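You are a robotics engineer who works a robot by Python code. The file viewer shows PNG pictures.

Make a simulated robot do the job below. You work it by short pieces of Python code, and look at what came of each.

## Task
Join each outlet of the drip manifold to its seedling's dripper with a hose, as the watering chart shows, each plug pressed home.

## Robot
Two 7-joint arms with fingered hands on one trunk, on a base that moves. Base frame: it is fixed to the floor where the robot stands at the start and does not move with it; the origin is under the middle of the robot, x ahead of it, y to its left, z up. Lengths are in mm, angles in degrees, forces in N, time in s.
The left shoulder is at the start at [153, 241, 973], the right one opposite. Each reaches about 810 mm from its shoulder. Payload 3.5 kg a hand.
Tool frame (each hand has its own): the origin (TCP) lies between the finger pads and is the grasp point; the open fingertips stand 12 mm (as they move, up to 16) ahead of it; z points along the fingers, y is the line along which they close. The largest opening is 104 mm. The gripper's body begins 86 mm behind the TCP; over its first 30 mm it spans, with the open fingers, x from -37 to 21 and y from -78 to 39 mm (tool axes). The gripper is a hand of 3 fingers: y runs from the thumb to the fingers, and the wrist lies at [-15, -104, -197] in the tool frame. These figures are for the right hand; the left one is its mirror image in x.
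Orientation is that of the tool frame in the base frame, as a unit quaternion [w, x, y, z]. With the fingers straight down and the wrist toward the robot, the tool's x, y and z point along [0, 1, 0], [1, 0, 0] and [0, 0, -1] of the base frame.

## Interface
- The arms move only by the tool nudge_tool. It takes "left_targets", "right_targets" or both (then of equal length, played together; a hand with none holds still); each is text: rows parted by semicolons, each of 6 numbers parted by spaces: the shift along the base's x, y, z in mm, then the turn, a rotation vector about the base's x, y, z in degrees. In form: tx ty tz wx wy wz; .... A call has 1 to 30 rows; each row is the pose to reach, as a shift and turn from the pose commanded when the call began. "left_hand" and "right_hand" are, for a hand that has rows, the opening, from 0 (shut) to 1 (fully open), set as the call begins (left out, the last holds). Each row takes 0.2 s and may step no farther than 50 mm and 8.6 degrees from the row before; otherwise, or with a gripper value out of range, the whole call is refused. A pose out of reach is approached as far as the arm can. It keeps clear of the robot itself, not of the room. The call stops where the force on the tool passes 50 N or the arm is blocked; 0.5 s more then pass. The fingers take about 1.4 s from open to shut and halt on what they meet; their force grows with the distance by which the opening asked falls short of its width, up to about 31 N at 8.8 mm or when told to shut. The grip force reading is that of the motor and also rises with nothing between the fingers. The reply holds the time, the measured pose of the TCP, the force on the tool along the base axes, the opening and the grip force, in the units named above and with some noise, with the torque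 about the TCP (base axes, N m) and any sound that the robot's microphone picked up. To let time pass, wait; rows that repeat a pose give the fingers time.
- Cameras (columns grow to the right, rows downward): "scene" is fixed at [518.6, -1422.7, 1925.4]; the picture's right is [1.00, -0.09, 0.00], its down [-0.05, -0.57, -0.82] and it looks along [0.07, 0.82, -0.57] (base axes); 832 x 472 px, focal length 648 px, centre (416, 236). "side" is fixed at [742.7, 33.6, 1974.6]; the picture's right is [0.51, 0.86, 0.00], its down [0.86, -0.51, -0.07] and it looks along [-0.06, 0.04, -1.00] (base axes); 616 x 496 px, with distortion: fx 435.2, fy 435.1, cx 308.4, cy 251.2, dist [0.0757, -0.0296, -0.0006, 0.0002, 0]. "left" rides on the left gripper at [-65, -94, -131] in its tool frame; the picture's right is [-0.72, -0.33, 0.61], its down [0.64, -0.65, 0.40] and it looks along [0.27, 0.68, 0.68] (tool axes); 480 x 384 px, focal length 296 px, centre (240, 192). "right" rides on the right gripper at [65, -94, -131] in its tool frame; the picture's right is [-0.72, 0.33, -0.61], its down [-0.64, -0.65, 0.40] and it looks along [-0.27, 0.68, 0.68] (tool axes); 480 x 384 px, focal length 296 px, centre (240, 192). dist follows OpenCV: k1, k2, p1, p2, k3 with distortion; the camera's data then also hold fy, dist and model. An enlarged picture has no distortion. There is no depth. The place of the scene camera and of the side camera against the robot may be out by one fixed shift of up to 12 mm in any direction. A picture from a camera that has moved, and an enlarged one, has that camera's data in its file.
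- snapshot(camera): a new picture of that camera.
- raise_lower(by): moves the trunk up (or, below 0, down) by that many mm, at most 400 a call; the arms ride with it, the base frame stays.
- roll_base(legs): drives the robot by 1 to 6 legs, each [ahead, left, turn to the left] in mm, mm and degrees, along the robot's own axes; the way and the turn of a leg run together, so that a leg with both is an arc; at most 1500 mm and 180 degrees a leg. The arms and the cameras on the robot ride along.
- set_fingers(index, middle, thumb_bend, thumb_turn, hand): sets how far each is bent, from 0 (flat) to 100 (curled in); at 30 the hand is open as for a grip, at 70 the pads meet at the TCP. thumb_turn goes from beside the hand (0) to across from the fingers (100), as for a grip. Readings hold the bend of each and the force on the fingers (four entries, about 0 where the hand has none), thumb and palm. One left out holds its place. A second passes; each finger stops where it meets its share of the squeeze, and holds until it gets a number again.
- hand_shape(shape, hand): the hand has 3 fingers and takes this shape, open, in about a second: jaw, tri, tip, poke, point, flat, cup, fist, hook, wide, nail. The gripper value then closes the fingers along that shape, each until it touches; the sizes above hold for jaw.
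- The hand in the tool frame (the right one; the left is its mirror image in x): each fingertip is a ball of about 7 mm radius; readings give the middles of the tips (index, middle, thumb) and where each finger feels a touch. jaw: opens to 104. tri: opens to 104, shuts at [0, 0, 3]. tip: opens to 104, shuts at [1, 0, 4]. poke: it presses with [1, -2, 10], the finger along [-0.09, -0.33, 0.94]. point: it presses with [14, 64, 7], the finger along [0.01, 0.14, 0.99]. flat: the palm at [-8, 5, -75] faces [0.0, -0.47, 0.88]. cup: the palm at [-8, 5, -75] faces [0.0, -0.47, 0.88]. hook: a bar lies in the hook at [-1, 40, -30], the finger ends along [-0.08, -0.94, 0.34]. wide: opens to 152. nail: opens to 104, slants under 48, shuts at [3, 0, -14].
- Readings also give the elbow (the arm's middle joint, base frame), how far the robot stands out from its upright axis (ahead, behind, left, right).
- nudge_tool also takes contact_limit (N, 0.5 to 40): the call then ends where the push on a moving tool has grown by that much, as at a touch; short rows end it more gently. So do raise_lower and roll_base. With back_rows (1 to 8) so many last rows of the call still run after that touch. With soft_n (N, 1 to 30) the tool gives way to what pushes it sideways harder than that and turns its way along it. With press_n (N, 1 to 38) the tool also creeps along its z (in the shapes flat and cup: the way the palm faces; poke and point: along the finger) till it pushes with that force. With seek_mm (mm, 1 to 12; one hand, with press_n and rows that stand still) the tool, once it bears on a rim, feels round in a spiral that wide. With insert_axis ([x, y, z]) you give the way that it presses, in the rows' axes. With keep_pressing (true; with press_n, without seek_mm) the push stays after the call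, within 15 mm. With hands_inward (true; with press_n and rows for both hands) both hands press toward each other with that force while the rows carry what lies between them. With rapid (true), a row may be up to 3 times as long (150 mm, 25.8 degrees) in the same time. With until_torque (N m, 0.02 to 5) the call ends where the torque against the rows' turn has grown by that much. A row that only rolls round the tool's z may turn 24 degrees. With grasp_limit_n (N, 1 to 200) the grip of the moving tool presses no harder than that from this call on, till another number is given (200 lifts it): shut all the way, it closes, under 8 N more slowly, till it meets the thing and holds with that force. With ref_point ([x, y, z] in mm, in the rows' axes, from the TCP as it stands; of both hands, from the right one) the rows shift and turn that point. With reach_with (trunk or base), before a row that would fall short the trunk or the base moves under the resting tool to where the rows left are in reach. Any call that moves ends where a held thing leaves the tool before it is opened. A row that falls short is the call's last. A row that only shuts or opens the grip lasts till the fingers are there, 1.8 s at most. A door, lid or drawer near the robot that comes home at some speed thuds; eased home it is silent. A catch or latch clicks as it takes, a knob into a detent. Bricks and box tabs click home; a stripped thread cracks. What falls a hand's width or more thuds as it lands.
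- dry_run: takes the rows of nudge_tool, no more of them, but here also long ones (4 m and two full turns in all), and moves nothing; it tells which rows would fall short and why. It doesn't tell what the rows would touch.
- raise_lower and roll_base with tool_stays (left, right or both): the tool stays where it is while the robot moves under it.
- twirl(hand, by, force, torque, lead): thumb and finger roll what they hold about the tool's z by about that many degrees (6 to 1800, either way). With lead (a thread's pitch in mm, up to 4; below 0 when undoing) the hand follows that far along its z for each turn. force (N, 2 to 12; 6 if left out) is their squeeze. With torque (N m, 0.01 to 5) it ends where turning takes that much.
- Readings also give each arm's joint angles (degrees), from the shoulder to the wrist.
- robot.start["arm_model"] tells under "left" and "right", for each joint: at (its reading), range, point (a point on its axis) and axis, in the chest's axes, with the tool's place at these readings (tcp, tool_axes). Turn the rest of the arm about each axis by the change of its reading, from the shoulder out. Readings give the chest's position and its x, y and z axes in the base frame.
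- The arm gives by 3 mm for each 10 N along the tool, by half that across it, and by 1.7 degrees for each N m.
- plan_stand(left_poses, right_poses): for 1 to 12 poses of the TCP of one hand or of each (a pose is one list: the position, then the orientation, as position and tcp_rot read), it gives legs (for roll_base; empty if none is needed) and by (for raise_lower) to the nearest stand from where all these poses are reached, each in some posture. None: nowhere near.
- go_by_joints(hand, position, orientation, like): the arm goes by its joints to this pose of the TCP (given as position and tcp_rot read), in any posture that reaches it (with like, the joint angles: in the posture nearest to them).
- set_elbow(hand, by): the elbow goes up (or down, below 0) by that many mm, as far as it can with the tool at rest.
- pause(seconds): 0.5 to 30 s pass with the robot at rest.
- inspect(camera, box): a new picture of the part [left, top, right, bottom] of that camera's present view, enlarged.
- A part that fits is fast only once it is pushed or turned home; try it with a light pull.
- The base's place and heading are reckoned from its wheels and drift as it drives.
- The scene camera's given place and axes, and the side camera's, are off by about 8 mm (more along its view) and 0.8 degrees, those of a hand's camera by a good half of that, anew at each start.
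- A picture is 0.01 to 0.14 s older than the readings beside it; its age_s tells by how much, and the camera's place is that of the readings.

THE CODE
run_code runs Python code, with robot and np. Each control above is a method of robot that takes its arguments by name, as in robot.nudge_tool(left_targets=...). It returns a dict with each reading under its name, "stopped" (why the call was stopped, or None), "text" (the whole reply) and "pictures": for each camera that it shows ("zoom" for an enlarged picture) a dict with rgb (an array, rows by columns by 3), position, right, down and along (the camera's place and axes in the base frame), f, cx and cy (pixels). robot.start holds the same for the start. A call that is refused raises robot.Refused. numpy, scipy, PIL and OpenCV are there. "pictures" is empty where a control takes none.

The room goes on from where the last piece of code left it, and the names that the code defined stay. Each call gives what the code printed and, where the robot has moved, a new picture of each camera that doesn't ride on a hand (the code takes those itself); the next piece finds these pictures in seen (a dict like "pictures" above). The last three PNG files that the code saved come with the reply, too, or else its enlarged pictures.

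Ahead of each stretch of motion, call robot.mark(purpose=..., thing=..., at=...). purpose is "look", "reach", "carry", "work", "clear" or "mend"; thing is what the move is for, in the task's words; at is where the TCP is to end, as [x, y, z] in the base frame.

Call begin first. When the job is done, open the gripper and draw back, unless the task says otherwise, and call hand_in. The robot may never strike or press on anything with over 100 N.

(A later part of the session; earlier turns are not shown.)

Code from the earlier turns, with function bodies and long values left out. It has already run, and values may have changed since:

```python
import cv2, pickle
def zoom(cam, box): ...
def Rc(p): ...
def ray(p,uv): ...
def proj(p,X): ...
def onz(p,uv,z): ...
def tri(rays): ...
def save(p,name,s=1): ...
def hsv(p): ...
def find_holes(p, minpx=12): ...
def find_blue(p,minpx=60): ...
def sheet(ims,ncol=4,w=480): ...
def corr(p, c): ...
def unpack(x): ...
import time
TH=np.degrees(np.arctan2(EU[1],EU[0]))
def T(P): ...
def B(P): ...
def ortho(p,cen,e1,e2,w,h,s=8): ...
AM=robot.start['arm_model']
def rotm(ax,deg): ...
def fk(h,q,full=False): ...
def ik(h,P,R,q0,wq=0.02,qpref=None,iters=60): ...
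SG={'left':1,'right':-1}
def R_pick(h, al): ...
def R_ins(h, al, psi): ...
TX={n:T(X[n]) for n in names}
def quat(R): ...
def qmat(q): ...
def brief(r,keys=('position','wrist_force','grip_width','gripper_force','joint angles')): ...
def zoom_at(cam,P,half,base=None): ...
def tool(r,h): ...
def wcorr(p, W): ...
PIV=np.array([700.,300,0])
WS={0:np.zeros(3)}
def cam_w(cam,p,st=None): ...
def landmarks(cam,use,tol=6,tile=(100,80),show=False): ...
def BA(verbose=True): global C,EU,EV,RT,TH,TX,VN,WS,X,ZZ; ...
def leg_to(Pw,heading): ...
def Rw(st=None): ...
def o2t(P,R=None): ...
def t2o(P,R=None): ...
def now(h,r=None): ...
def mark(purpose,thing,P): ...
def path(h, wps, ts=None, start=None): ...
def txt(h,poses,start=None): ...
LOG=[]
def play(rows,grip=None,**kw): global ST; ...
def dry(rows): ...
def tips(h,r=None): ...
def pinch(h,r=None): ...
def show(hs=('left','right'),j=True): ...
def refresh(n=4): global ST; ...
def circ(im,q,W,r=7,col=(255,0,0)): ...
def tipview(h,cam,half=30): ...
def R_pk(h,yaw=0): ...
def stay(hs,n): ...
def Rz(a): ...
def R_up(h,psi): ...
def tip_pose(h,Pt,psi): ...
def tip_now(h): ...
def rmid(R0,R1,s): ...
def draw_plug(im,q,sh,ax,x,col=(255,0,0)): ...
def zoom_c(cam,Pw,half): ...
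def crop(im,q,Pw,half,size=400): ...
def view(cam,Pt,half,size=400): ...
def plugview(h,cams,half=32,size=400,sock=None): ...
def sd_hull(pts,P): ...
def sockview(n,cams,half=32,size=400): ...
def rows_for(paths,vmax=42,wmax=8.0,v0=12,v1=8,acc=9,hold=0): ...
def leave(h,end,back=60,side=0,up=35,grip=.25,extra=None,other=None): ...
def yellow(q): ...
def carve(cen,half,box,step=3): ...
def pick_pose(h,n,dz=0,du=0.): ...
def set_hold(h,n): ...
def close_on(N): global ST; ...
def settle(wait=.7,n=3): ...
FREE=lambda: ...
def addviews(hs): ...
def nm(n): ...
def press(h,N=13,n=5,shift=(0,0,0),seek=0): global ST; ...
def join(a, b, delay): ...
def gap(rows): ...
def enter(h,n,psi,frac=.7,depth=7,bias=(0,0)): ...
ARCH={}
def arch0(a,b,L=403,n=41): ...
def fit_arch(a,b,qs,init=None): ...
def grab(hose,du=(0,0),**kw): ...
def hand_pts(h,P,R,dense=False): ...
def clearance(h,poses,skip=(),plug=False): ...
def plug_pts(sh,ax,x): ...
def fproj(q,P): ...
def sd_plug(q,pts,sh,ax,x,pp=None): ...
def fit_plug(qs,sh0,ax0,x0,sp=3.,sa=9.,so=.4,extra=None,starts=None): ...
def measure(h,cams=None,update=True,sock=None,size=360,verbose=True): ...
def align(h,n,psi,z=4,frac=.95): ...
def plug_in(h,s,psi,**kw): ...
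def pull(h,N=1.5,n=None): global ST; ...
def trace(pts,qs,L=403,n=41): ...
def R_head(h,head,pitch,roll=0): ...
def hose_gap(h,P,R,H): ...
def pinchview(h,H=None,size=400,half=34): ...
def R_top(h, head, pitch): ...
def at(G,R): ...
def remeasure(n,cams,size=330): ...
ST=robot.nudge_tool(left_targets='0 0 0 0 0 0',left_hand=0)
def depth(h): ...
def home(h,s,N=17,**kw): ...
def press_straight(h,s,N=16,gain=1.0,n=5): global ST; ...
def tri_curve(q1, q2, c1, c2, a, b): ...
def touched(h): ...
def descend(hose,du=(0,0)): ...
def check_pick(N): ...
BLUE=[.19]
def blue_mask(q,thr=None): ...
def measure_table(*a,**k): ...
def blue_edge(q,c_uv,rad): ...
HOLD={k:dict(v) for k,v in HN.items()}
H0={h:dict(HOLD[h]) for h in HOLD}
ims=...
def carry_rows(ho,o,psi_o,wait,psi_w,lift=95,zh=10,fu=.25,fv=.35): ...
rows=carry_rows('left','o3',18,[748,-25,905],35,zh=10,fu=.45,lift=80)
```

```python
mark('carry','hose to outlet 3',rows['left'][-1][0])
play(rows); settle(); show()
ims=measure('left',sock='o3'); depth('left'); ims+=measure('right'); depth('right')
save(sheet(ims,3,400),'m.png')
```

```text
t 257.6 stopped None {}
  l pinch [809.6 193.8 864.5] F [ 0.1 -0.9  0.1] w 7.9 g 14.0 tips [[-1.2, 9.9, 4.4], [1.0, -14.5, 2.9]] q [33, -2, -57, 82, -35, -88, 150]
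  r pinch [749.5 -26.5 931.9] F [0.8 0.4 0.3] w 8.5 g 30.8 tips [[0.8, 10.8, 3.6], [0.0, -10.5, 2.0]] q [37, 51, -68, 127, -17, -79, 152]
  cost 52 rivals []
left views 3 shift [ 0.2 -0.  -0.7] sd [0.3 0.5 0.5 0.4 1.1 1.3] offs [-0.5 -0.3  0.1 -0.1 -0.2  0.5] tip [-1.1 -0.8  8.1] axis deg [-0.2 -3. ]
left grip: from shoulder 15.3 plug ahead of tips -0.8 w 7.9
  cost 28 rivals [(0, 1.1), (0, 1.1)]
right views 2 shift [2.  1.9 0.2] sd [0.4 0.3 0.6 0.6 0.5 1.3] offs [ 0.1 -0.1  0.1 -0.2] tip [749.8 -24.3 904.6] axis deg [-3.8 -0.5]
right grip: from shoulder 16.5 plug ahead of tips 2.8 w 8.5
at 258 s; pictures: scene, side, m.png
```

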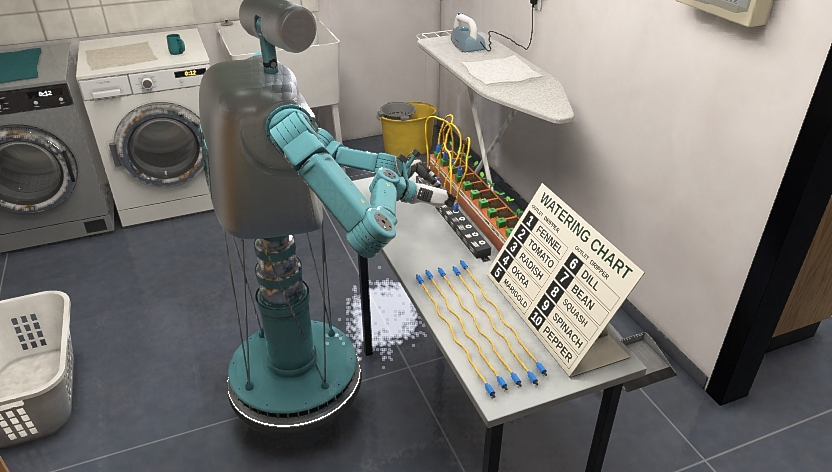

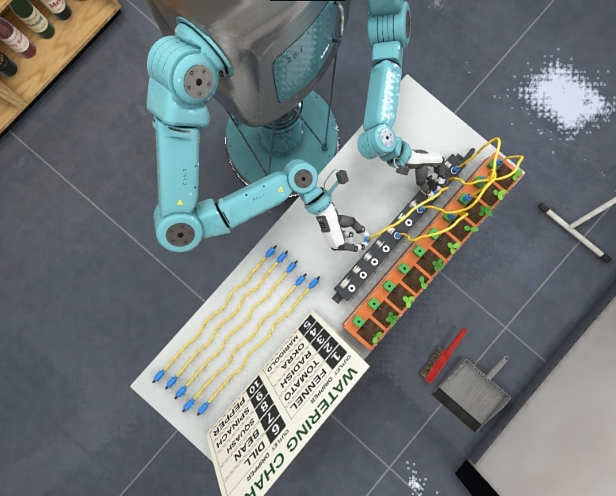

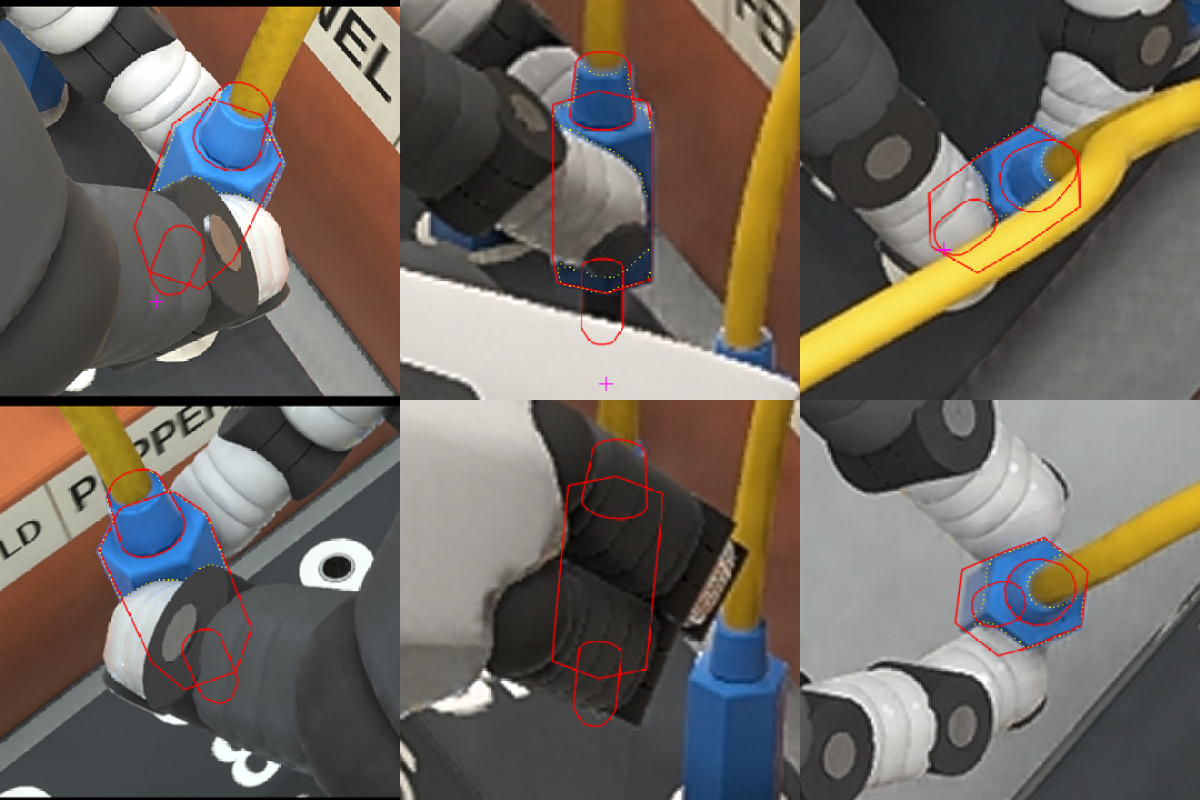

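```python
print(ST['text'])
import re
for l in LOG:
    m=re.findall(r'(left|right)_gripper_force: ([\d.]+)',l); t=re.search(r'time_s: ([\d.]+)',l)
    if any(3<float(x[1])<28 for x in m): print(t.group(1),m)
```

```text
time_s: 257.6
left_position: [709.4, 426.6, 866.7]
left_tcp_rot: [0.446, -0.032, 0.893, -0.038]
left_wrist_force: [0.4, -0.8, 0.1]
left_ft_torque: [-0.03, 0.04, -0.02]
left_grip_width: 7.9
left_gripper_force: 14.0
left_shape: tip
left_bend: [67.0, 100.0, 65.0, 100.0]
left_finger forces: [12.9, 0.0, 0.0, 0.0, 12.8, 0.0]
left_fingertips: [[-1.2, 9.9, 4.4], [9.4, -4.0, -58.1], [1.0, -14.5, 2.9]]
left_touch: [[-0.9, 6.0, 4.6], -, [1.0, -9.4, 4.3]]
left_joint angles: [32.9, -1.8, -57.1, 81.9, -35.3, -87.7, 149.6]
left_elbow: [325.8, 500.2, 969.8]
right_position: [723.1, 194.2, 933.1]
right_tcp_rot: [-0.188, 0.8, 0.383, 0.422]
right_wrist_force: [0.6, 0.6, 0.3]
right_ft_torque: [-0.04, 0.0, -0.04]
right_grip_width: 8.5
right_gripper_force: 30.8
right_shape: tip
right_bend: [67.0, 100.0, 66.0, 100.0]
right_finger forces: [26.8, 0.1, 0.1, 0.0, 25.4, 0.1]
right_fingertips: [[0.8, 10.8, 3.6], [-9.1, -2.0, -58.8], [0.0, -10.5, 2.0]]
right_touch: [[1.4, 6.9, 3.8], -, [0.9, -7.6, 3.7]]
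right_joint angles: [36.7, 51.4, -67.6, 127.1, -16.7, -79.4, 151.9]
right_elbow: [492.5, -148.2, 1055.2]
left joints allow a turn about the tool's z of: [220.0, -40.0]
right joints allow a turn about the tool's z of: [90.0, -180.0]
trunk travel left (down, up): [-328.0, 426.0]
robot x, y, heading: [188.9, 239.1, 17.2]
stands out: [571.0, 240.0, 303.0, 529.0]
chest position: [225.0, 252.7, 1233.2]
chest axes: [[0.9483, 0.2991, -0.1064], [-0.3008, 0.9537, 0.0001], [0.1015, 0.032, 0.9943]]
38.2 [('left', '31.1'), ('right', '14.0')]
43.4 [('left', '14.5'), ('right', '13.7')]
45.3 [('left', '14.2'), ('right', '14.4')]
46.9 [('left', '14.1'), ('right', '26.5')]
51.4 [('left', '14.0'), ('right', '30.9')]
53.0 [('left', '14.2'), ('right', '31.2')]
61.2 [('left', '13.9'), ('right', '0.1')]
62.9 [('left', '14.1'), ('right', '0.1')]
65.3 [('left', '13.3'), ('right', '0.0')]
66.8 [('left', '27.9'), ('right', '0.1')]
99.9 [('left', '14.1'), ('right', '14.1')]
101.6 [('left', '14.3'), ('right', '21.9')]
120.0 [('left', '14.0'), ('right', '31.4')]
121.5 [('left', '13.8'), ('right', '30.7')]
122.6 [('left', '14.0'), ('right', '30.5')]
128.6 [('left', '13.7'), ('right', '0.1')]
129.9 [('left', '23.8'), ('right', '0.0')]
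147.4 [('left', '13.9'), ('right', '14.1')]
149.0 [('left', '13.9'), ('right', '14.5')]
150.5 [('left', '14.5'), ('right', '14.0')]
151.8 [('left', '13.7'), ('right', '26.2')]
153.0 [('left', '14.2'), ('right', '30.8')]
153.9 [('left', '14.3'), ('right', '31.4')]
155.0 [('left', '14.2'), ('right', '31.0')]
180.6 [('left', '10.1'), ('right', '0.1')]
184.1 [('left', '10.0'), ('right', '0.0')]
191.9 [('left', '8.7'), ('right', '0.0')]
203.0 [('left', '14.6'), ('right', '0.1')]
205.4 [('left', '14.0'), ('right', '0.0')]
225.4 [('left', '13.5'), ('right', '14.0')]
226.9 [('left', '26.7'), ('right', '14.5')]
228.2 [('left', '30.4'), ('right', '14.3')]
229.3 [('left', '30.8'), ('right', '14.2')]
235.8 [('left', '0.0'), ('right', '13.6')]
238.0 [('left', '0.0'), ('right', '14.3')]
239.6 [('left', '0.0'), ('right', '24.3')]
257.6 [('left', '14.0'), ('right', '30.8')]
at 258 s; pictures: none, as the robot has not moved
```

```python
ok=plug_in('left','o3',18); print(ok); show()
```

```text
t 258.9 stopped None {}
  l pinch [810.7 193.1 852.9] F [-0.6 -0.5  4.9] w 8.2 g 27.7 tips [[-1.2, 9.9, 4.4], [0.3, -13.3, 2.5]]
tip [-0.  -1.2 -4. ] None
press: None 260.3 heard None
tip [-1.7 -0.6 -7.8] F [-2.5 -0.7 14.2]
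NO SNAP
False
t 260.3 stopped None {}
  l pinch [808.8 193.7 849.1] F [-2.5 -0.7 14.2] w 6.3 g 31.5 tips [[-1.0, 9.8, 4.3], [0.3, -13.3, 2.5]] q [35, -2, -61, 77, -34, -87, 154]
  r pinch [749.5 -25.1 932.4] F [-0.2  0.4 -0.6] w 8.3 g 31.2 tips [[0.4, 9.9, 3.9], [2.6, -12.9, 2.5]] q [37, 51, -68, 127, -17, -79, 152]
at 260 s; pictures: scene, side
```

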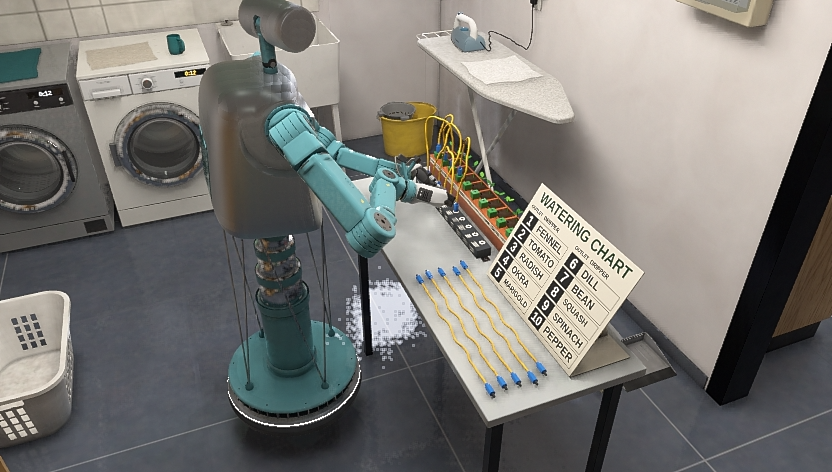

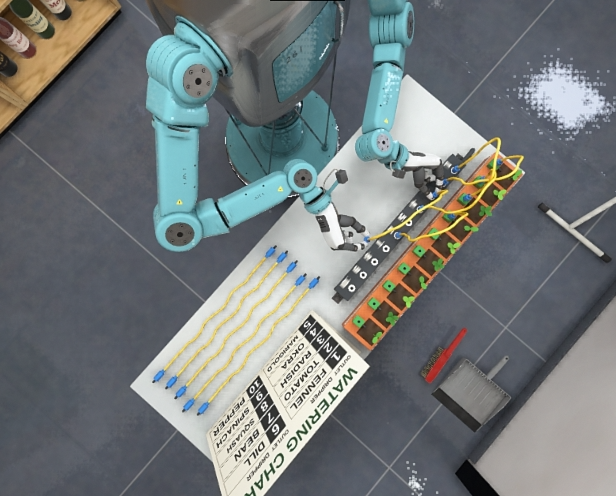

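```python
settle(.3)
ims=measure('left',sock='o3'); depth('left'); ims+=sockview('o3',['left','scene','side'],28,360)
save(sheet(ims,3,400),'m.png')
```

```text
cost 55 rivals [(1, 4.0), (2, 3.9)]
left views 3 shift [3.4 1.2 0.7] sd [0.3 0.4 0.5 0.7 0.6 1.2] offs [ 0.  -0.4 -0.   0.1 -0.3  0.2] tip [ 0.8  1.3 -8. ] axis deg [-1.1 -2.6]
left grip: from shoulder 15.7 plug ahead of tips 2.1 w 6.3
at 263 s; pictures: m.png
```

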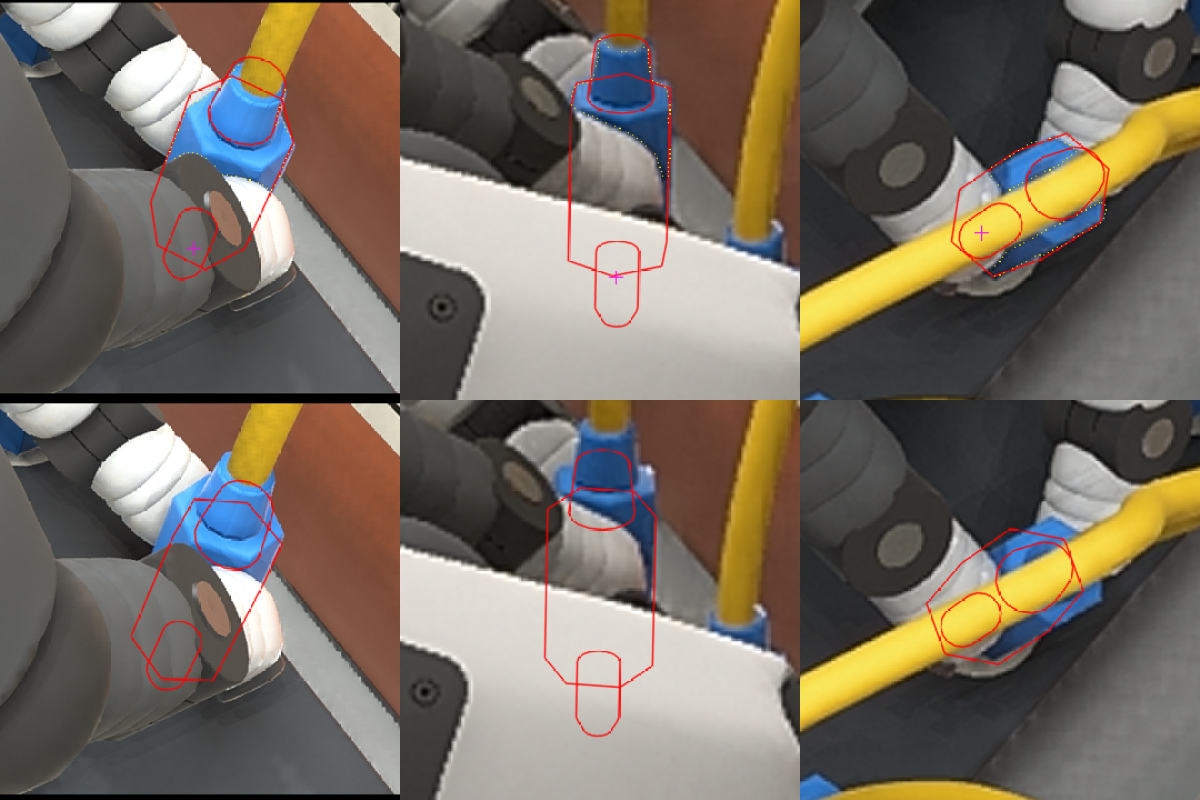

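```python
ok=press_straight('left','o3',N=18,gain=1.0,n=5); print(ok); show()
```

```text
press: None heard snap tip [  1.   -1.5 -11.7] F [-3.2  1.4 16.9]
pull: moved [0.7 0.2 1.9] F [ 0.4 -3.5 -5.5] None None
True
t 265.6 stopped None {}
  l pinch [807.8 191.9 845.3] F [ 0.4 -3.5 -5.5] w 5.6 g 31.0 tips [[-1.0, 9.8, 4.3], [3.3, -12.8, 2.0]] q [35, -2, -62, 76, -36, -88, 153]
  r pinch [752.4 -25.2 932.9] F [0.3 0.3 0.5] w 9.0 g 13.9 tips [[2.1, 11.0, 5.2], [1.9, -11.4, 3.6]] q [37, 51, -68, 127, -17, -79, 152]
at 266 s; pictures: scene, side
```

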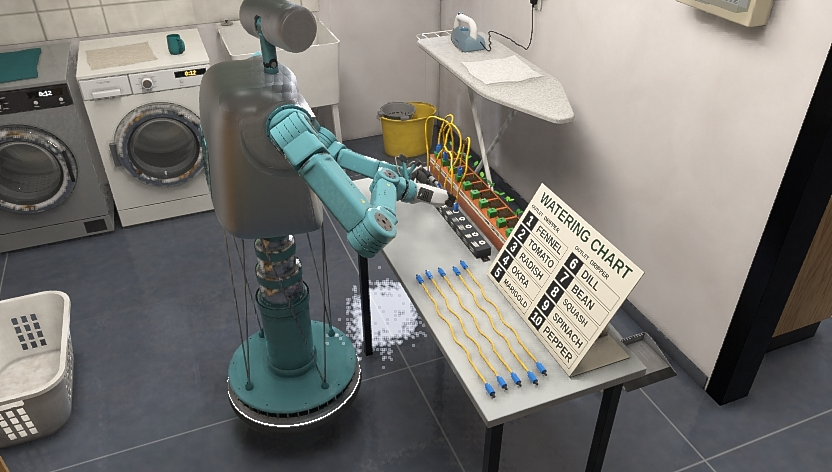

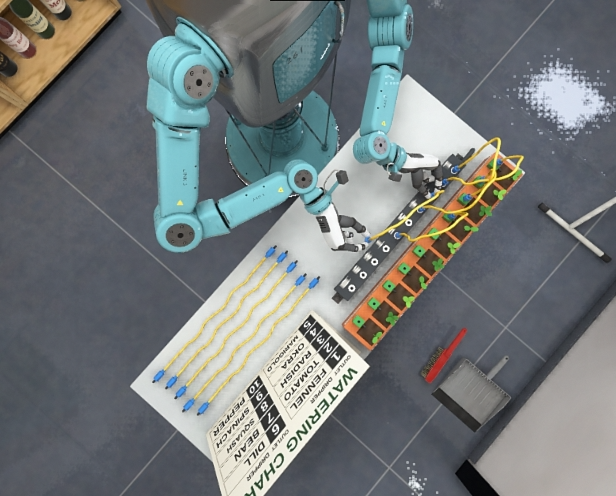

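```python
settle(.3)
ims=measure('right',size=400); depth('right'); print(ST['right_touch'],tips('right'),ST['right_finger forces'])
save(sheet(ims,3,400),'m.png')
for a in ARCH: print(a,np.round(ARCH[a][::4]).astype(int).tolist())
qs=[view(c,[835,120,950],190,700) for c in ('scene','side')]
ims=[]
for q in qs:
    im=q['rgb'].copy()
    for a in ARCH:
        for uv in proj(q,B(ARCH[a])): cv2.circle(im,(int(uv[0]),int(uv[1])),1,(255,0,0),-1)
    ims.append(im)
save(sheet(ims,2,700),'a.png')
```

```text
cost 35 rivals [(0, 0.9), (0, 0.9)]
right views 3 shift [2.1 2.1 1.4] sd [0.3 0.3 0.5 0.5 0.4 1.4] offs [-0.3  0.   0.1 -0.1 -0.4 -0.1] tip [752.4 -23.  907.3] axis deg [-2.9  0.9]
right grip: from shoulder 15.9 plug ahead of tips 3.4 w 9.0
[[3.0, 7.0, 5.0], None, [3.5, -8.6, 5.1]] [[  2.1  11.    5.2]
 [ -9.1  -2.  -58.8]
 [  1.9 -11.4   3.6]] [10.0, 0.1, 0.0, 0.0, 10.4, 0.1]
o2 [[809, 237, 862], [811, 234, 902], [822, 228, 941], [839, 218, 976], [848, 220, 1014], [869, 237, 1042], [888, 269, 1044], [884, 306, 1036], [880, 326, 1003], [870, 327, 964], [870, 338, 925]]
o6 [[809, 53, 862], [813, 51, 902], [820, 44, 941], [826, 33, 980], [831, 37, 1019], [846, 58, 1049], [862, 93, 1055], [870, 127, 1036], [875, 151, 1004], [874, 160, 965], [870, 163, 925]]
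o4 [[809, 145, 862], [811, 140, 901], [833, 145, 934], [852, 144, 970], [865, 153, 1006], [869, 175, 1039], [864, 212, 1050], [861, 248, 1036], [856, 268, 1002], [864, 280, 964], [870, 280, 925]]
o1 [[809, 284, 862], [812, 293, 902], [811, 291, 943], [810, 288, 985], [813, 303, 1021], [828, 293, 1050], [845, 257, 1053], [861, 225, 1042], [867, 219, 1003], [867, 214, 963], [870, 221, 925]]
at 266 s; pictures: m.png, a.png
```

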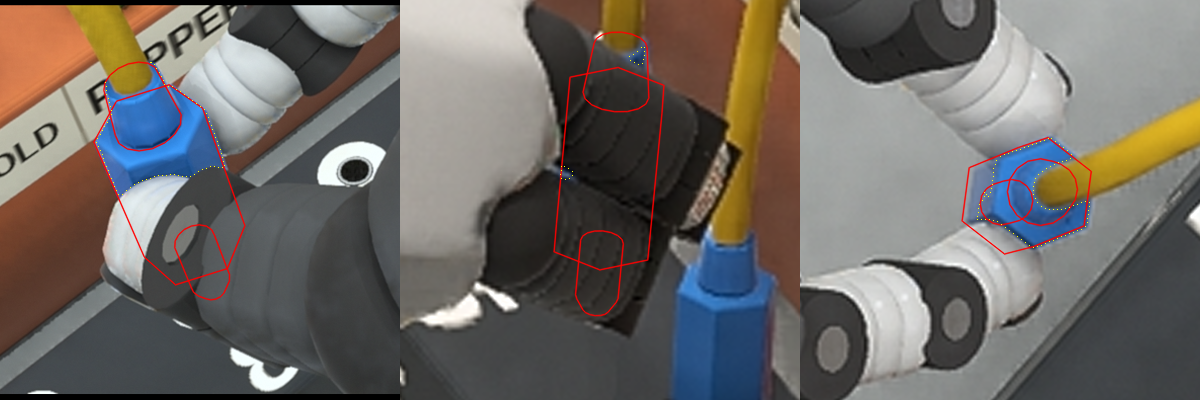

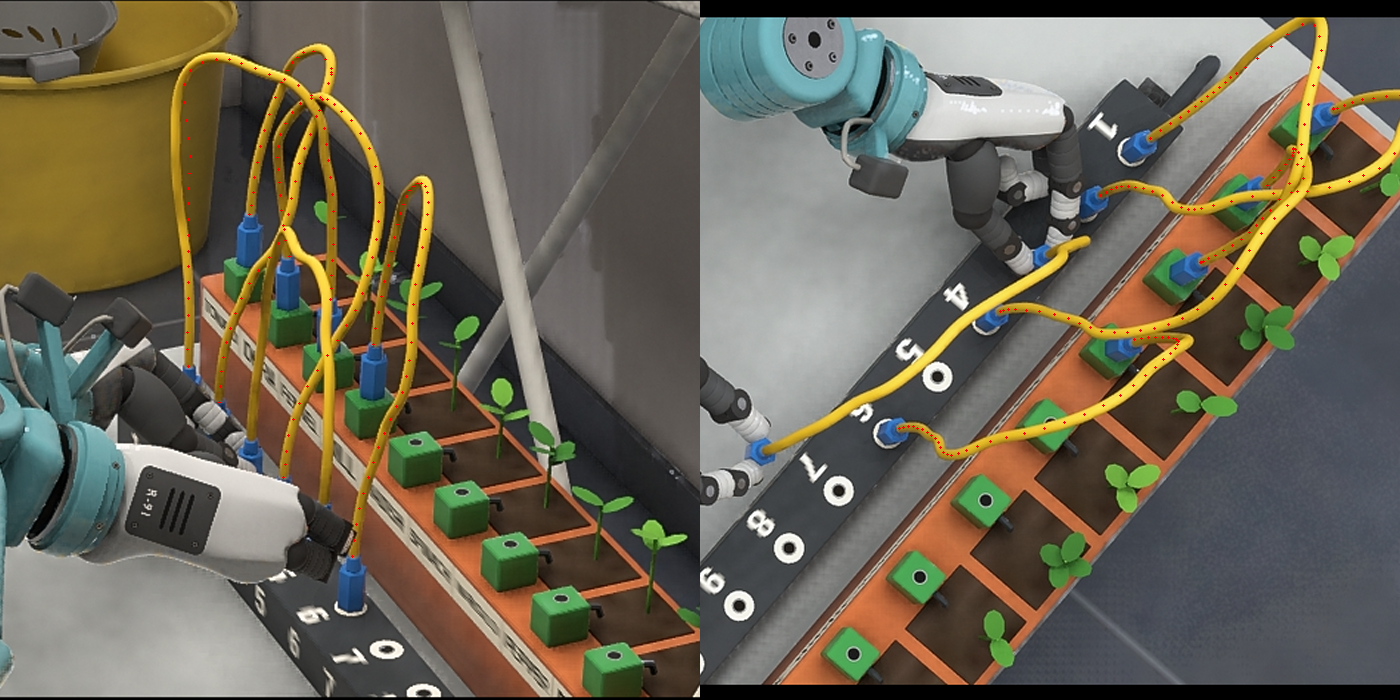

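```python
def xsec(h):
    Hh=HOLD[h]; a=Hh['ax']; f=np.array([0,0,1.])-a*a[2]; f/=np.linalg.norm(f); y=np.cross(a,f); y*=np.sign(y[1])
    t=tips(h); tc=ST[h+'_touch']; c=lambda p:np.round([(np.array(p)-Hh['sh'])@f,(np.array(p)-Hh['sh'])@y,(np.array(p)-Hh['sh'])@a],1)
    print('index',c(t[0]),'touch',c(tc[0]),'thumb',c(t[2]),'touch',c(tc[2]),'hex x dir deg from ahead',np.degrees(np.arctan2(Hh['x']@y,Hh['x']@f))%60)
xsec('right')
q1=view('right',pinch('right'),18,600); q2=view('side',pinch('right'),22,600); q3=view('left',pinch('right'),25,600)
save(sheet([q['rgb'] for q in (q1,q2,q3) if q is not None],3,600),'z.png')
```

```text
index [ -2.5  12.5 -15.7] touch [ -2.4   8.5 -16.3] thumb [ -4.9  -9.8 -15. ] touch [ -2.7  -7.1 -15.7] hex x dir deg from ahead 27.019038288385218
at 266 s; pictures: z.png
```

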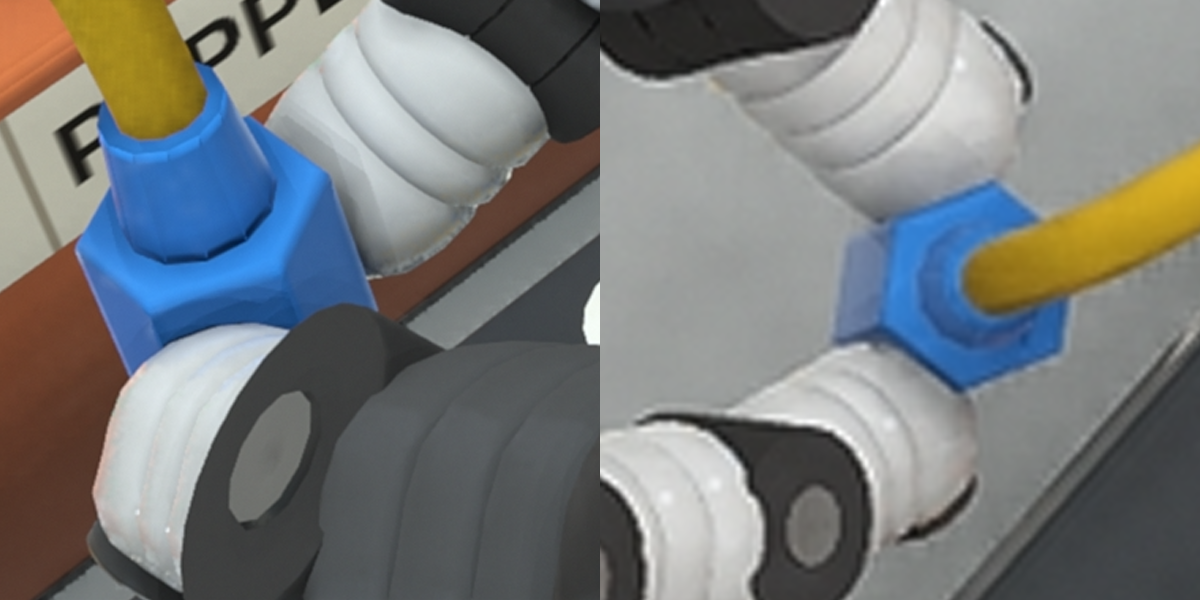

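```python
def grab(l,k):
    m=re.search(re.escape(k)+r': (.*)',l); return m.group(1) if m else None
for h in ('left','right'):
    print(h)
    for l in LOG:
        g=grab(l,h+'_gripper_force')
        if g and float(g)>3 and (h=='right' or 140<float(grab(l,'time_s'))<165):
            ft=eval(grab(l,h+'_fingertips')); print(grab(l,'time_s'),'w',grab(l,h+'_grip_width'),'g',g,ft[0],ft[2],grab(l,h+'_touch'))
```

```text
left
147.4 w 11.2 g 13.9 [-1.6, 10.1, 3.7] [-0.6, -13.6, 2.4] [[-2.7, 4.8, 4.7], -, [-2.3, -8.7, 3.8]]
149.0 w 11.2 g 13.9 [-1.6, 10.1, 3.7] [-0.6, -13.6, 2.4] [[-1.7, 5.5, 4.5], -, [-1.4, -9.2, 3.9]]
150.5 w 11.2 g 14.5 [-1.6, 10.1, 3.7] [-0.6, -13.6, 2.4] [[-2.7, 4.8, 3.3], -, [-1.4, -9.3, 4.6]]
151.8 w 11.2 g 13.7 [-1.0, 9.9, 3.5] [-0.6, -13.6, 2.4] [[-1.3, 4.7, 3.9], -, [-1.5, -9.5, 4.1]]
153.0 w 11.2 g 14.2 [-1.0, 9.9, 3.5] [-0.6, -13.6, 2.4] [[-1.6, 4.5, 4.0], -, [-2.1, -9.4, 4.2]]
153.9 w 11.2 g 14.3 [-1.0, 9.9, 3.5] [-0.6, -13.6, 2.4] [[-2.1, 6.0, 3.9], -, [-2.3, -8.4, 3.2]]
155.0 w 11.2 g 14.2 [-1.0, 9.9, 3.5] [-0.6, -13.6, 2.4] [[-1.0, 4.9, 4.4], -, [-1.7, -8.8, 3.8]]
right
38.2 w 12.0 g 14.0 [1.1, 13.5, 4.2] [-0.5, -10.2, 1.8] [[0.4, 8.5, 4.0], -, [-0.1, -6.2, 3.9]]
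43.4 w 11.3 g 13.7 [1.1, 13.5, 4.2] [0.6, -10.9, 3.3] [[1.3, 8.9, 4.3], -, [0.9, -5.3, 4.4]]
45.3 w 12.5 g 14.4 [0.7, 13.0, 3.5] [0.2, -11.8, 2.8] [[1.0, 8.2, 4.0], -, [0.9, -7.3, 3.8]]
46.9 w 12.7 g 26.5 [2.7, 11.9, 3.4] [1.0, -10.6, 2.9] [[2.8, 8.6, 3.7], -, [1.9, -7.2, 3.9]]
51.4 w 11.2 g 30.9 [1.1, 10.6, 1.5] [1.9, -9.2, 2.4] [[1.5, 7.7, 3.1], -, [3.0, -5.4, 4.1]]
53.0 w 10.5 g 31.2 [1.1, 10.6, 1.5] [0.2, -10.4, 1.9] [[2.1, 7.0, 4.0], -, [1.0, -6.5, 3.9]]
99.9 w 11.6 g 14.1 [0.9, 11.0, 4.3] [-1.5, -12.5, 3.2] [[0.7, 7.3, 4.0], -, [-0.2, -7.9, 3.6]]
101.6 w 11.1 g 21.9 [0.9, 12.2, 2.9] [0.8, -12.5, 2.1] [[0.6, 7.6, 3.6], -, [0.5, -7.5, 4.3]]
120.0 w 9.7 g 31.4 [0.4, 7.9, 3.9] [-1.5, -11.0, 1.0] [[1.6, 7.6, 2.9], -, [0.4, -6.7, 4.9]]
121.5 w 9.7 g 30.7 [0.4, 7.9, 3.9] [-1.5, -11.0, 1.0] [[1.2, 7.5, 2.7], -, [0.3, -5.8, 4.1]]
122.6 w 9.6 g 30.5 [0.4, 7.9, 3.9] [-1.9, -10.5, 1.0] [[1.5, 7.1, 2.9], -, [-2.0, -6.9, 4.0]]
147.4 w 7.3 g 14.1 [1.1, 9.9, 4.7] [-0.5, -14.6, 2.7] [[1.4, 6.5, 5.4], -, [0.4, -8.7, 4.2]]
149.0 w 7.3 g 14.5 [0.9, 9.8, 3.9] [1.1, -13.9, 2.6] [[1.2, 6.0, 5.1], -, [1.0, -9.4, 3.6]]
150.5 w 7.8 g 14.0 [0.9, 9.8, 3.9] [-0.1, -14.1, 3.4] [[0.6, 6.5, 5.1], -, [0.6, -9.3, 4.1]]
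151.8 w 7.7 g 26.2 [0.9, 9.8, 3.9] [0.8, -14.3, 3.7] [[1.3, 6.1, 4.9], -, [0.5, -8.5, 3.4]]
153.0 w 5.4 g 30.8 [0.9, 9.8, 3.9] [1.2, -12.2, 1.8] [[0.7, 5.8, 4.3], -, [2.0, -8.8, 3.3]]
153.9 w 5.5 g 31.4 [1.8, 8.6, 4.7] [1.2, -12.2, 1.8] [[0.7, 6.3, 4.9], -, [1.2, -9.7, 3.1]]
155.0 w 5.0 g 31.0 [1.8, 8.6, 4.7] [-0.1, -13.2, 1.3] [[1.6, 6.8, 2.6], -, [0.2, -9.3, 2.9]]
225.4 w 10.8 g 14.0 [1.5, 11.4, 4.0] [0.2, -13.9, 3.3] [[1.2, 7.6, 4.4], -, [-0.1, -7.7, 2.8]]
226.9 w 11.0 g 14.5 [1.5, 11.4, 4.0] [-0.6, -13.0, 2.8] [[1.3, 7.1, 4.0], -, [0.1, -9.1, 3.0]]
228.2 w 11.1 g 14.3 [1.5, 11.4, 4.0] [-0.6, -13.0, 2.8] [[0.2, 6.9, 4.2], -, [-0.3, -7.9, 2.7]]
229.3 w 11.1 g 14.2 [1.5, 11.4, 4.0] [-0.6, -13.0, 2.8] [[0.6, 7.1, 3.4], -, [0.2, -8.5, 3.0]]
235.8 w 11.1 g 13.6 [1.5, 11.4, 4.0] [-0.6, -13.0, 2.8] [[0.5, 6.6, 4.0], -, [0.5, -8.7, 2.5]]
238.0 w 11.1 g 14.3 [1.5, 11.4, 4.0] [-0.6, -13.0, 2.8] [[1.3, 6.8, 4.6], -, [-0.4, -8.1, 3.6]]
239.6 w 10.4 g 24.3 [4.2, 11.0, 3.4] [0.0, -12.4, 2.8] [[3.8, 6.8, 3.7], -, [1.1, -8.2, 4.7]]
240.9 w 7.9 g 30.6 [1.6, 11.4, 3.6] [-1.2, -12.1, 2.2] [[0.4, 7.0, 4.3], -, [-0.3, -7.2, 3.0]]
242.2 w 6.4 g 31.2 [1.6, 11.4, 3.6] [-2.7, -10.6, 2.2] [[0.7, 7.2, 4.1], -, [-2.0, -7.6, 4.0]]
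257.6 w 8.5 g 30.8 [0.8, 10.8, 3.6] [0.0, -10.5, 2.0] [[1.4, 6.9, 3.8], -, [0.9, -7.6, 3.7]]
258.9 w 8.3 g 31.3 [0.4, 9.9, 3.9] [2.6, -12.9, 2.5] [[2.1, 6.9, 3.7], -, [4.1, -8.6, 4.3]]
260.3 w 8.3 g 31.2 [0.4, 9.9, 3.9] [2.6, -12.9, 2.5] [[2.0, 7.0, 3.5], -, [2.8, -7.5, 3.4]]
264.4 w 9.0 g 14.0 [2.1, 11.0, 5.2] [1.9, -11.4, 3.6] [[2.6, 7.2, 5.4], -, [2.5, -8.5, 4.7]]
265.6 w 9.0 g 13.9 [2.1, 11.0, 5.2] [1.9, -11.4, 3.6] [[3.0, 7.0, 5.0], -, [3.5, -8.6, 5.1]]
at 266 s; pictures: none, as the robot has not moved
```

```python
import types
print(WS, PIV, TH)
cp=np.array(ST['chest position']); ca=np.array(ST['chest axes']).T
CP,CR=o2t(cp,ca); bx,by,bth=ST['robot x, y, heading']; BP=o2t([bx,by,0]); print('base',BP,'chest',CP,CR.round(3))
def reach(h,pose,base,q0=None,dz=0):
    P,R=pose; c=CP+[base[0]-BP[0],base[1]-BP[1],dz]
    q0=q0 if q0 is not None else ST[h+'_joint angles']
    return ik(h,CR.T@(P-c),CR.T@R,q0)
Hs={h:dict(HOLD[h]) for h in HOLD}
HOLD['left']=dict(sh=np.array([13.,-1,12.5]),ax=np.array([.819,0,.574]),x=np.array([0,1.,0])); HOLD['right']=dict(sh=np.array([-13.,-1,12.5]),ax=np.array([-.819,0,.574]),x=np.array([0,1.,0]))
qp={'left':[7,11,-58,115,-46,-104,33],'right':[46,50,-98,129,-7,-106,74]}; qi={'left':[35,-2,-61,77,-34,-87,154],'right':[37,51,-68,127,-17,-79,152]}
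for base in ((255,-250),(255,-200),(235,-200),(255,-150),(235,-150)):
    print(base)
    for h in ('left','right'):
        o=[]
        for n in ('B5','B1'):
            q,e,a,m=reach(h,pick_pose(h,n+h[0].upper(),0),base,qp[h]); o.append(f'{n} e{e:.0f} m{m:.0f}')
            q,e,a,m=reach(h,pick_pose(h,n+h[0].upper(),45),base,qp[h]); o.append(f'+45 e{e:.0f} m{m:.0f}')
        for s,psi in ((('o5',15),('o7',15),('o8',15),('d8',25),('d6',5)) if h=='left' else (('o9',20),('o10',25),('d7',10),('d9',15),('d10',20))):
            q,e,a,m=reach(h,tip_pose(h,TX[s],psi),base,qi[h]); o.append(f'{s} e{e:.0f} m{m:.0f}')
        print('  ',h,o)
for h in Hs: HOLD[h]=Hs[h]
print(AM['left']['range'])
```

```text
{0: array([0., 0., 0.]), 1: array([-0.6,  5. , -0.1])} [700. 300.   0.] 17.571102817457067
base [253.3 176.6   0. ] chest [ 292.7  177.2 1233.2] [[ 1.   0.   0.1]
 [-0.   1.  -0. ]
 [-0.1  0.   1. ]]
(255, -250)
   left ['B5 e0 m15', '+45 e0 m12', 'B1 e0 m11', '+45 e0 m8', 'o5 e0 m31', 'o7 e0 m26', 'o8 e0 m24', 'd8 e0 m27', 'd6 e0 m25']
   right ['B5 e0 m35', '+45 e0 m30', 'B1 e0 m14', '+45 e0 m6', 'o9 e137 m0', 'o10 e26 m0', 'd7 e399 m0', 'd9 e107 m0', 'd10 e0 m2']
(255, -200)
   left ['B5 e0 m10', '+45 e0 m8', 'B1 e0 m5', '+45 e0 m3', 'o5 e0 m28', 'o7 e0 m24', 'o8 e0 m21', 'd8 e0 m24', 'd6 e0 m22']
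   right ['B5 e0 m39', '+45 e0 m32', 'B1 e0 m17', '+45 e0 m9', 'o9 e62 m0', 'o10 e0 m6', 'd7 e345 m0', 'd9 e29 m0', 'd10 e0 m9']
(235, -200)
   left ['B5 e0 m10', '+45 e0 m9', 'B1 e0 m6', '+45 e0 m3', 'o5 e0 m28', 'o7 e0 m23', 'o8 e0 m21', 'd8 e0 m24', 'd6 e0 m22']
   right ['B5 e0 m43', '+45 e0 m36', 'B1 e0 m19', '+45 e0 m11', 'o9 e88 m0', 'o10 e0 m5', 'd7 e345 m0', 'd9 e58 m0', 'd10 e0 m8']
(255, -150)
   left ['B5 e0 m3', '+45 e0 m4', 'B1 e4 m0', '+45 e15 m0', 'o5 e0 m26', 'o7 e0 m21', 'o8 e0 m18', 'd8 e0 m20', 'd6 e0 m19']
   right ['B5 e0 m42', '+45 e0 m35', 'B1 e0 m21', '+45 e0 m13', 'o9 e0 m3', 'o10 e0 m12', 'd7 e345 m0', 'd9 e0 m5', 'd10 e0 m14']
(235, -150)
   left ['B5 e0 m1', '+45 e0 m4', 'B1 e2 m0', '+45 e14 m0', 'o5 e0 m25', 'o7 e0 m21', 'o8 e0 m18', 'd8 e0 m20', 'd6 e0 m19']
   right ['B5 e0 m46', '+45 e0 m39', 'B1 e0 m23', '+45 e0 m16', 'o9 e0 m2', 'o10 e0 m11', 'd7 e304 m0', 'd9 e0 m4', 'd10 e0 m13']
[[-66.0, 170.0], [-23.0, 147.0], [-147.0, 147.0], [2.0, 144.0], [-164.0, 164.0], [-115.0, 115.0], [-172.0, 172.0]]
at 266 s; pictures: none, as the robot has not moved
```

```python
def reach(h,pose,base,q0,iters=40):
    P,R=pose; Z=Rz(base[2]); c=np.array([base[0],base[1],base[3] if len(base)>3 else 0])+Z@(CP-BP); Rc_=Z@CR
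    return ik(h,Rc_.T@(P-c),Rc_.T@R,q0,iters=iters)
NOM={'left':dict(sh=np.array([13.,-1,12.5]),ax=np.array([.819,0,.574]),x=np.array([0,1.,0])),'right':dict(sh=np.array([-13.,-1,12.5]),ax=np.array([-.819,0,.574]),x=np.array([0,1.,0]))}
def nom_pose(h,Pt,psi):
    s=HOLD[h]; HOLD[h]=NOM[h]
    try: return tip_pose(h,Pt,psi)
    finally: HOLD[h]=s
def sc(r): return round(r[3]) if r[1]<1.5 and r[2]<1 else -round(r[1]+r[2])
t0=time.time()
for base in [(255,v,d) for d in (0,-15,-30) for v in (-180,-120,-60)]:
    L=[sc(reach('left',pick_pose('left',n,z),base,qp['left'])) for n,z in (('B5L',0),('B1L',0),('B1L',40))]+['|']+[sc(reach('left',nom_pose('left',TX[s],p),base,qi['left'])) for s,p in (('o5',15),('o8',15),('d8',20),('d6',-15))]
    Rr=[sc(reach('right',pick_pose('right',n,z),base,qp['right'])) for n,z in (('B5R',0),('B1R',0))]+['|']+[sc(reach('right',nom_pose('right',TX[s],p),base,qi['right'])) for s,p in (('o10',40),('o9',25),('d7',25),('d9',40),('d10',35),('d6',35))]
    print(base,L,Rr)
print(time.time()-t0)
for s,p in (('o9',25),('d7',25)): print(reach('right',nom_pose('right',TX[s],p),(255,-120,0),qi['right'],60))
print(reach('left',pick_pose('left','B1L',0),(255,-120,0),qp['left'],60))
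```

```text
(255, -180, 0) [7, 3, 1, '|', 30, 21, 21, 13] [40, 18, '|', 16, 2, -140, 16, 19, -291]
(255, -120, 0) [-62, -42, -48, '|', 26, 16, 16, 8] [45, 24, '|', 23, 10, -19, 22, 26, -80]
(255, -60, 0) [-256, -163, -152, '|', 22, 11, 10, 3] [52, 33, '|', 29, 16, 8, 29, 32, 6]
(255, -180, -15) [13, 6, 4, '|', 30, 23, 25, 16] [50, 26, '|', 6, -153, -376, 2, 8, -420]
(255, -120, -15) [8, 0, -7, '|', 27, 20, 21, 13] [59, 32, '|', 14, -12, -165, 11, 16, -204]
(255, -60, -15) [-7, -52, -56, '|', 24, 16, 16, 9] [66, 40, '|', 21, 8, -96, 19, 22, -147]
(255, -180, -30) [15, 8, 5, '|', 22, 23, 24, 18] [42, 38, '|', -108, -223, -485, -128, -118, -519]
(255, -120, -30) [11, 3, 1, '|', 22, 21, 23, 15] [45, 44, '|', 1, -150, -396, -83, 0, -433]
(255, -60, -30) [9, -4, -12, '|', 23, 18, 20, 12] [46, 52, '|', 9, -64, -209, 3, 8, -242]
7.361839056015015
(array([ 25.4, -13.1, -48.6,  72.5, -53.8, -74. , 142.8]), np.float64(4.1388733163815626e-13), np.float64(1.650428103822814e-14), np.float64(9.892113770843228))
(array([ 51.2, -23. , -59.7,  44.8, -34.8, -77.9, 152.4]), np.float64(18.696593321931633), np.float64(1.522826725681922), np.float64(0.0))
(array([  18.4,  -23. ,  -68.1,   66.1,  -48.4, -105.9,   48.2]), np.float64(37.58480833129134), np.float64(3.7884553199515247), np.float64(0.0))
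at 266 s; pictures: none, as the robot has not moved
```

```python
t0=time.time(); res=[]
for u in (140,200,255,300):
  for dz in (-160,-80,0,80):
    for v in (-170,-130):
        base=(u,v,0,dz)
        L=[sc(reach('left',pick_pose('left',n,z),base,qp['left'])) for n,z in (('B4L',0),('B1L',0),('B1L',40))]+[sc(reach('left',nom_pose('left',TX[s],p),base,qi['left'])) for s,p in (('o5',15),('d6',-15))]
        Rr=[sc(reach('right',pick_pose('right',n,z),base,qp['right'])) for n,z in (('B5R',0),('B1R',0))]+[sc(reach('right',nom_pose('right',TX[s],p),base,qi['right'])) for s,p in (('o9',25),('d9',40),('d7',25))]
        print(base,L,Rr)
print(time.time()-t0)
```

```text
(140, -170, 0, -160) [3, -20, -48, 32, 12] [42, 17, 2, 15, -260]
(140, -130, 0, -160) [-86, -51, -76, 28, 8] [48, 21, 8, 21, -103]
(140, -170, 0, -80) [-11, 1, -6, 31, 11] [50, 25, -26, 13, -278]
(140, -130, 0, -80) [-174, -26, -35, 27, -8] [56, 28, 6, 19, -225]
(140, -170, 0, 0) [-641, 4, 3, 27, -17] [58, 36, -175, 7, -270]
(140, -130, 0, 0) [-133, -46, -27, 24, -27] [64, 40, -33, 14, -216]
(140, -170, 0, 80) [-151, -23, 3, 22, -46] [53, 52, -70, -38, -259]
(140, -130, 0, 80) [-211, -191, -91, 20, -58] [48, 56, -58, -25, -205]
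(200, -170, 0, -160) [1, -39, -69, 32, 10] [34, 5, 4, 18, -99]
(200, -130, 0, -160) [-28, -78, -106, 27, 7] [37, 10, 9, 23, -43]
(200, -170, 0, -80) [3, -8, -20, 32, 12] [41, 14, 3, 17, -226]
(200, -130, 0, -80) [-48, -41, -54, 28, 9] [44, 18, 9, 22, -82]
(200, -170, 0, 0) [1, 3, 1, 29, 12] [52, 26, -7, 14, -147]
(200, -130, 0, 0) [-116, -25, -30, 26, 8] [56, 30, 7, 19, -219]
(200, -170, 0, 80) [-464, 3, 4, 23, 1] [62, 42, -180, 9, -275]
(200, -130, 0, 80) [-154, -82, -38, 22, -16] [68, 46, -71, 14, -220]
(255, -170, 0, -160) [-25, -46, -74, 20, 8] [21, -32, 3, 18, -81]
(255, -130, 0, -160) [-58, -86, -113, 21, 6] [25, 1, 7, 22, -3]
(255, -170, 0, -80) [1, -13, -26, 29, 11] [29, 6, 4, 18, -104]
(255, -130, 0, -80) [-33, -48, -62, 28, 8] [32, 10, 9, 22, -10]
(255, -170, 0, 0) [3, 2, 0, 30, 12] [40, 19, 3, 17, -100]
(255, -130, 0, 0) [-52, -27, -36, 27, 9] [44, 23, 9, 21, -45]
(255, -170, 0, 80) [-29, 4, 3, 24, 12] [56, 36, -46, 14, -145]
(255, -130, 0, 80) [-193, -44, -25, 23, 9] [60, 39, 5, 18, -218]
(300, -170, 0, -160) [-40, -45, -72, 10, 7] [12, -96, 2, 16, -61]
(300, -130, 0, -160) [-79, -85, -111, 12, 4] [16, -40, 5, 20, -8]
(300, -170, 0, -80) [-8, -14, -28, 20, 10] [20, 0, 4, 17, -67]
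(300, -130, 0, -80) [-44, -49, -63, 21, 7] [24, 5, 9, 22, -2]
(300, -170, 0, 0) [3, 2, -2, 30, 12] [32, 15, 5, 18, -98]
(300, -130, 0, 0) [-33, -27, -37, 27, 9] [35, 19, 10, 22, -8]
(300, -170, 0, 80) [2, 4, 3, 25, 13] [48, 31, 1, 16, -223]
(300, -130, 0, 80) [-104, -31, -23, 23, 10] [51, 35, 8, 20, -67]
15.597111225128174
at 266 s; pictures: none, as the robot has not moved
```

```python
HOLD['left']=Hs['left']
endL=pick_pose('left','A1L',70); endL=(endL[0]+[75,35,0],endL[1])
ra=leave('left',endL,back=60,side=10,up=30)
print(len(ra['left']),clearance('left',ra['left'],skip=('o3',)))
def approach(h,n,psi,zh=7,back=85,dv=0,zb=14):
    hd=np.array([np.cos(np.radians(psi)),-SG[h]*np.sin(np.radians(psi)),0])
    return tip_pose(h,TX[n]-hd*back+[0,dv,zb],psi), tip_pose(h,TX[n]-hd*back*.4+[0,dv*.4,zh+4],psi), tip_pose(h,TX[n]+[0,0,zh],psi)
for psi in (12,16,20,24):
  for dv in (0,12):
    A=approach('right','d5',psi,dv=dv)
    rb=rows_for({'right':path('right',[A[1],A[2],tip_pose('right',TX['d5']-[0,0,11],psi)],start=A[0])},vmax=10)
    print(psi,dv,clearance('right',rb['right'],plug=True))
```

```text
21 {'plug o2': (10, 'index', 1), 'hose o2': (13, 'index', 1)}
12 0 {'hose o6': (10, 'middle', 10), 'hose o4': (2, 'thumb', 10), 'drippers': (-8, 'held', 10)}
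12 12 {'hose o6': (10, 'middle', 10), 'hose o4': (2, 'thumb', 10), 'drippers': (-8, 'held', 10)}
16 0 {'hose o6': (6, 'middle', 10), 'hose o4': (5, 'thumb', 10), 'drippers': (-8, 'held', 10)}
16 12 {'hose o6': (6, 'middle', 10), 'hose o4': (5, 'thumb', 10), 'drippers': (-8, 'held', 10)}
20 0 {'hose o6': (2, 'middle', 10), 'hose o4': (9, 'thumb', 10), 'drippers': (-8, 'held', 10)}
20 12 {'hose o6': (2, 'middle', 10), 'hose o4': (9, 'thumb', 10), 'drippers': (-8, 'held', 10)}
24 0 {'hose o6': (-2, 'middle', 5), 'hose o4': (12, 'thumb', 10), 'drippers': (-8, 'held', 10)}
24 12 {'hose o6': (-2, 'middle', 9), 'hose o4': (12, 'thumb', 9), 'drippers': (-8, 'held', 9)}
at 266 s; pictures: none, as the robot has not moved
```

```python
psi=17; A=approach('right','d5',psi,dv=0,back=88,zb=14)
P,R=now('right'); mid=((P+A[0][0])/2+[-12,0,2],rmid(R,A[0][1],.5))
rb=rows_for({'right':path('right',[mid,A[0]])},vmax=18,v0=5,v1=5,acc=4)
rows=join(ra,rb,7); print(len(rb['right']),gap(rows),clearance('right',rows['right'],plug=True))
tx=dry(rows); print(tx[:200])
if 'every row' in tx and min(gap(rows))>20:
    mark('carry','other plug of hose 3 to the RADISH dripper',A[2][0])
    play(rows,grip={'left':.25}); settle(); show()
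    ims=measure('right',size=400); depth('right'); xsec('right'); save(sheet(ims,3,400),'m.png')
```

```text
9 [88, 88, 90, 93, 98, 119, 138, 140, 134, 122, 100, 74, 49, 31, 21, 17, 22, 24, 19, 15, 13] {}
every row is in reach
left fingertips at the last pose, as now bent (base frame): [[532.0, 532.0, 880.0], [526.0, 501.0, 937.0], [510.0, 528.0, 883.0]]
right fingertips at the last pose, as now bent (
at 266 s; pictures: scene, side
```

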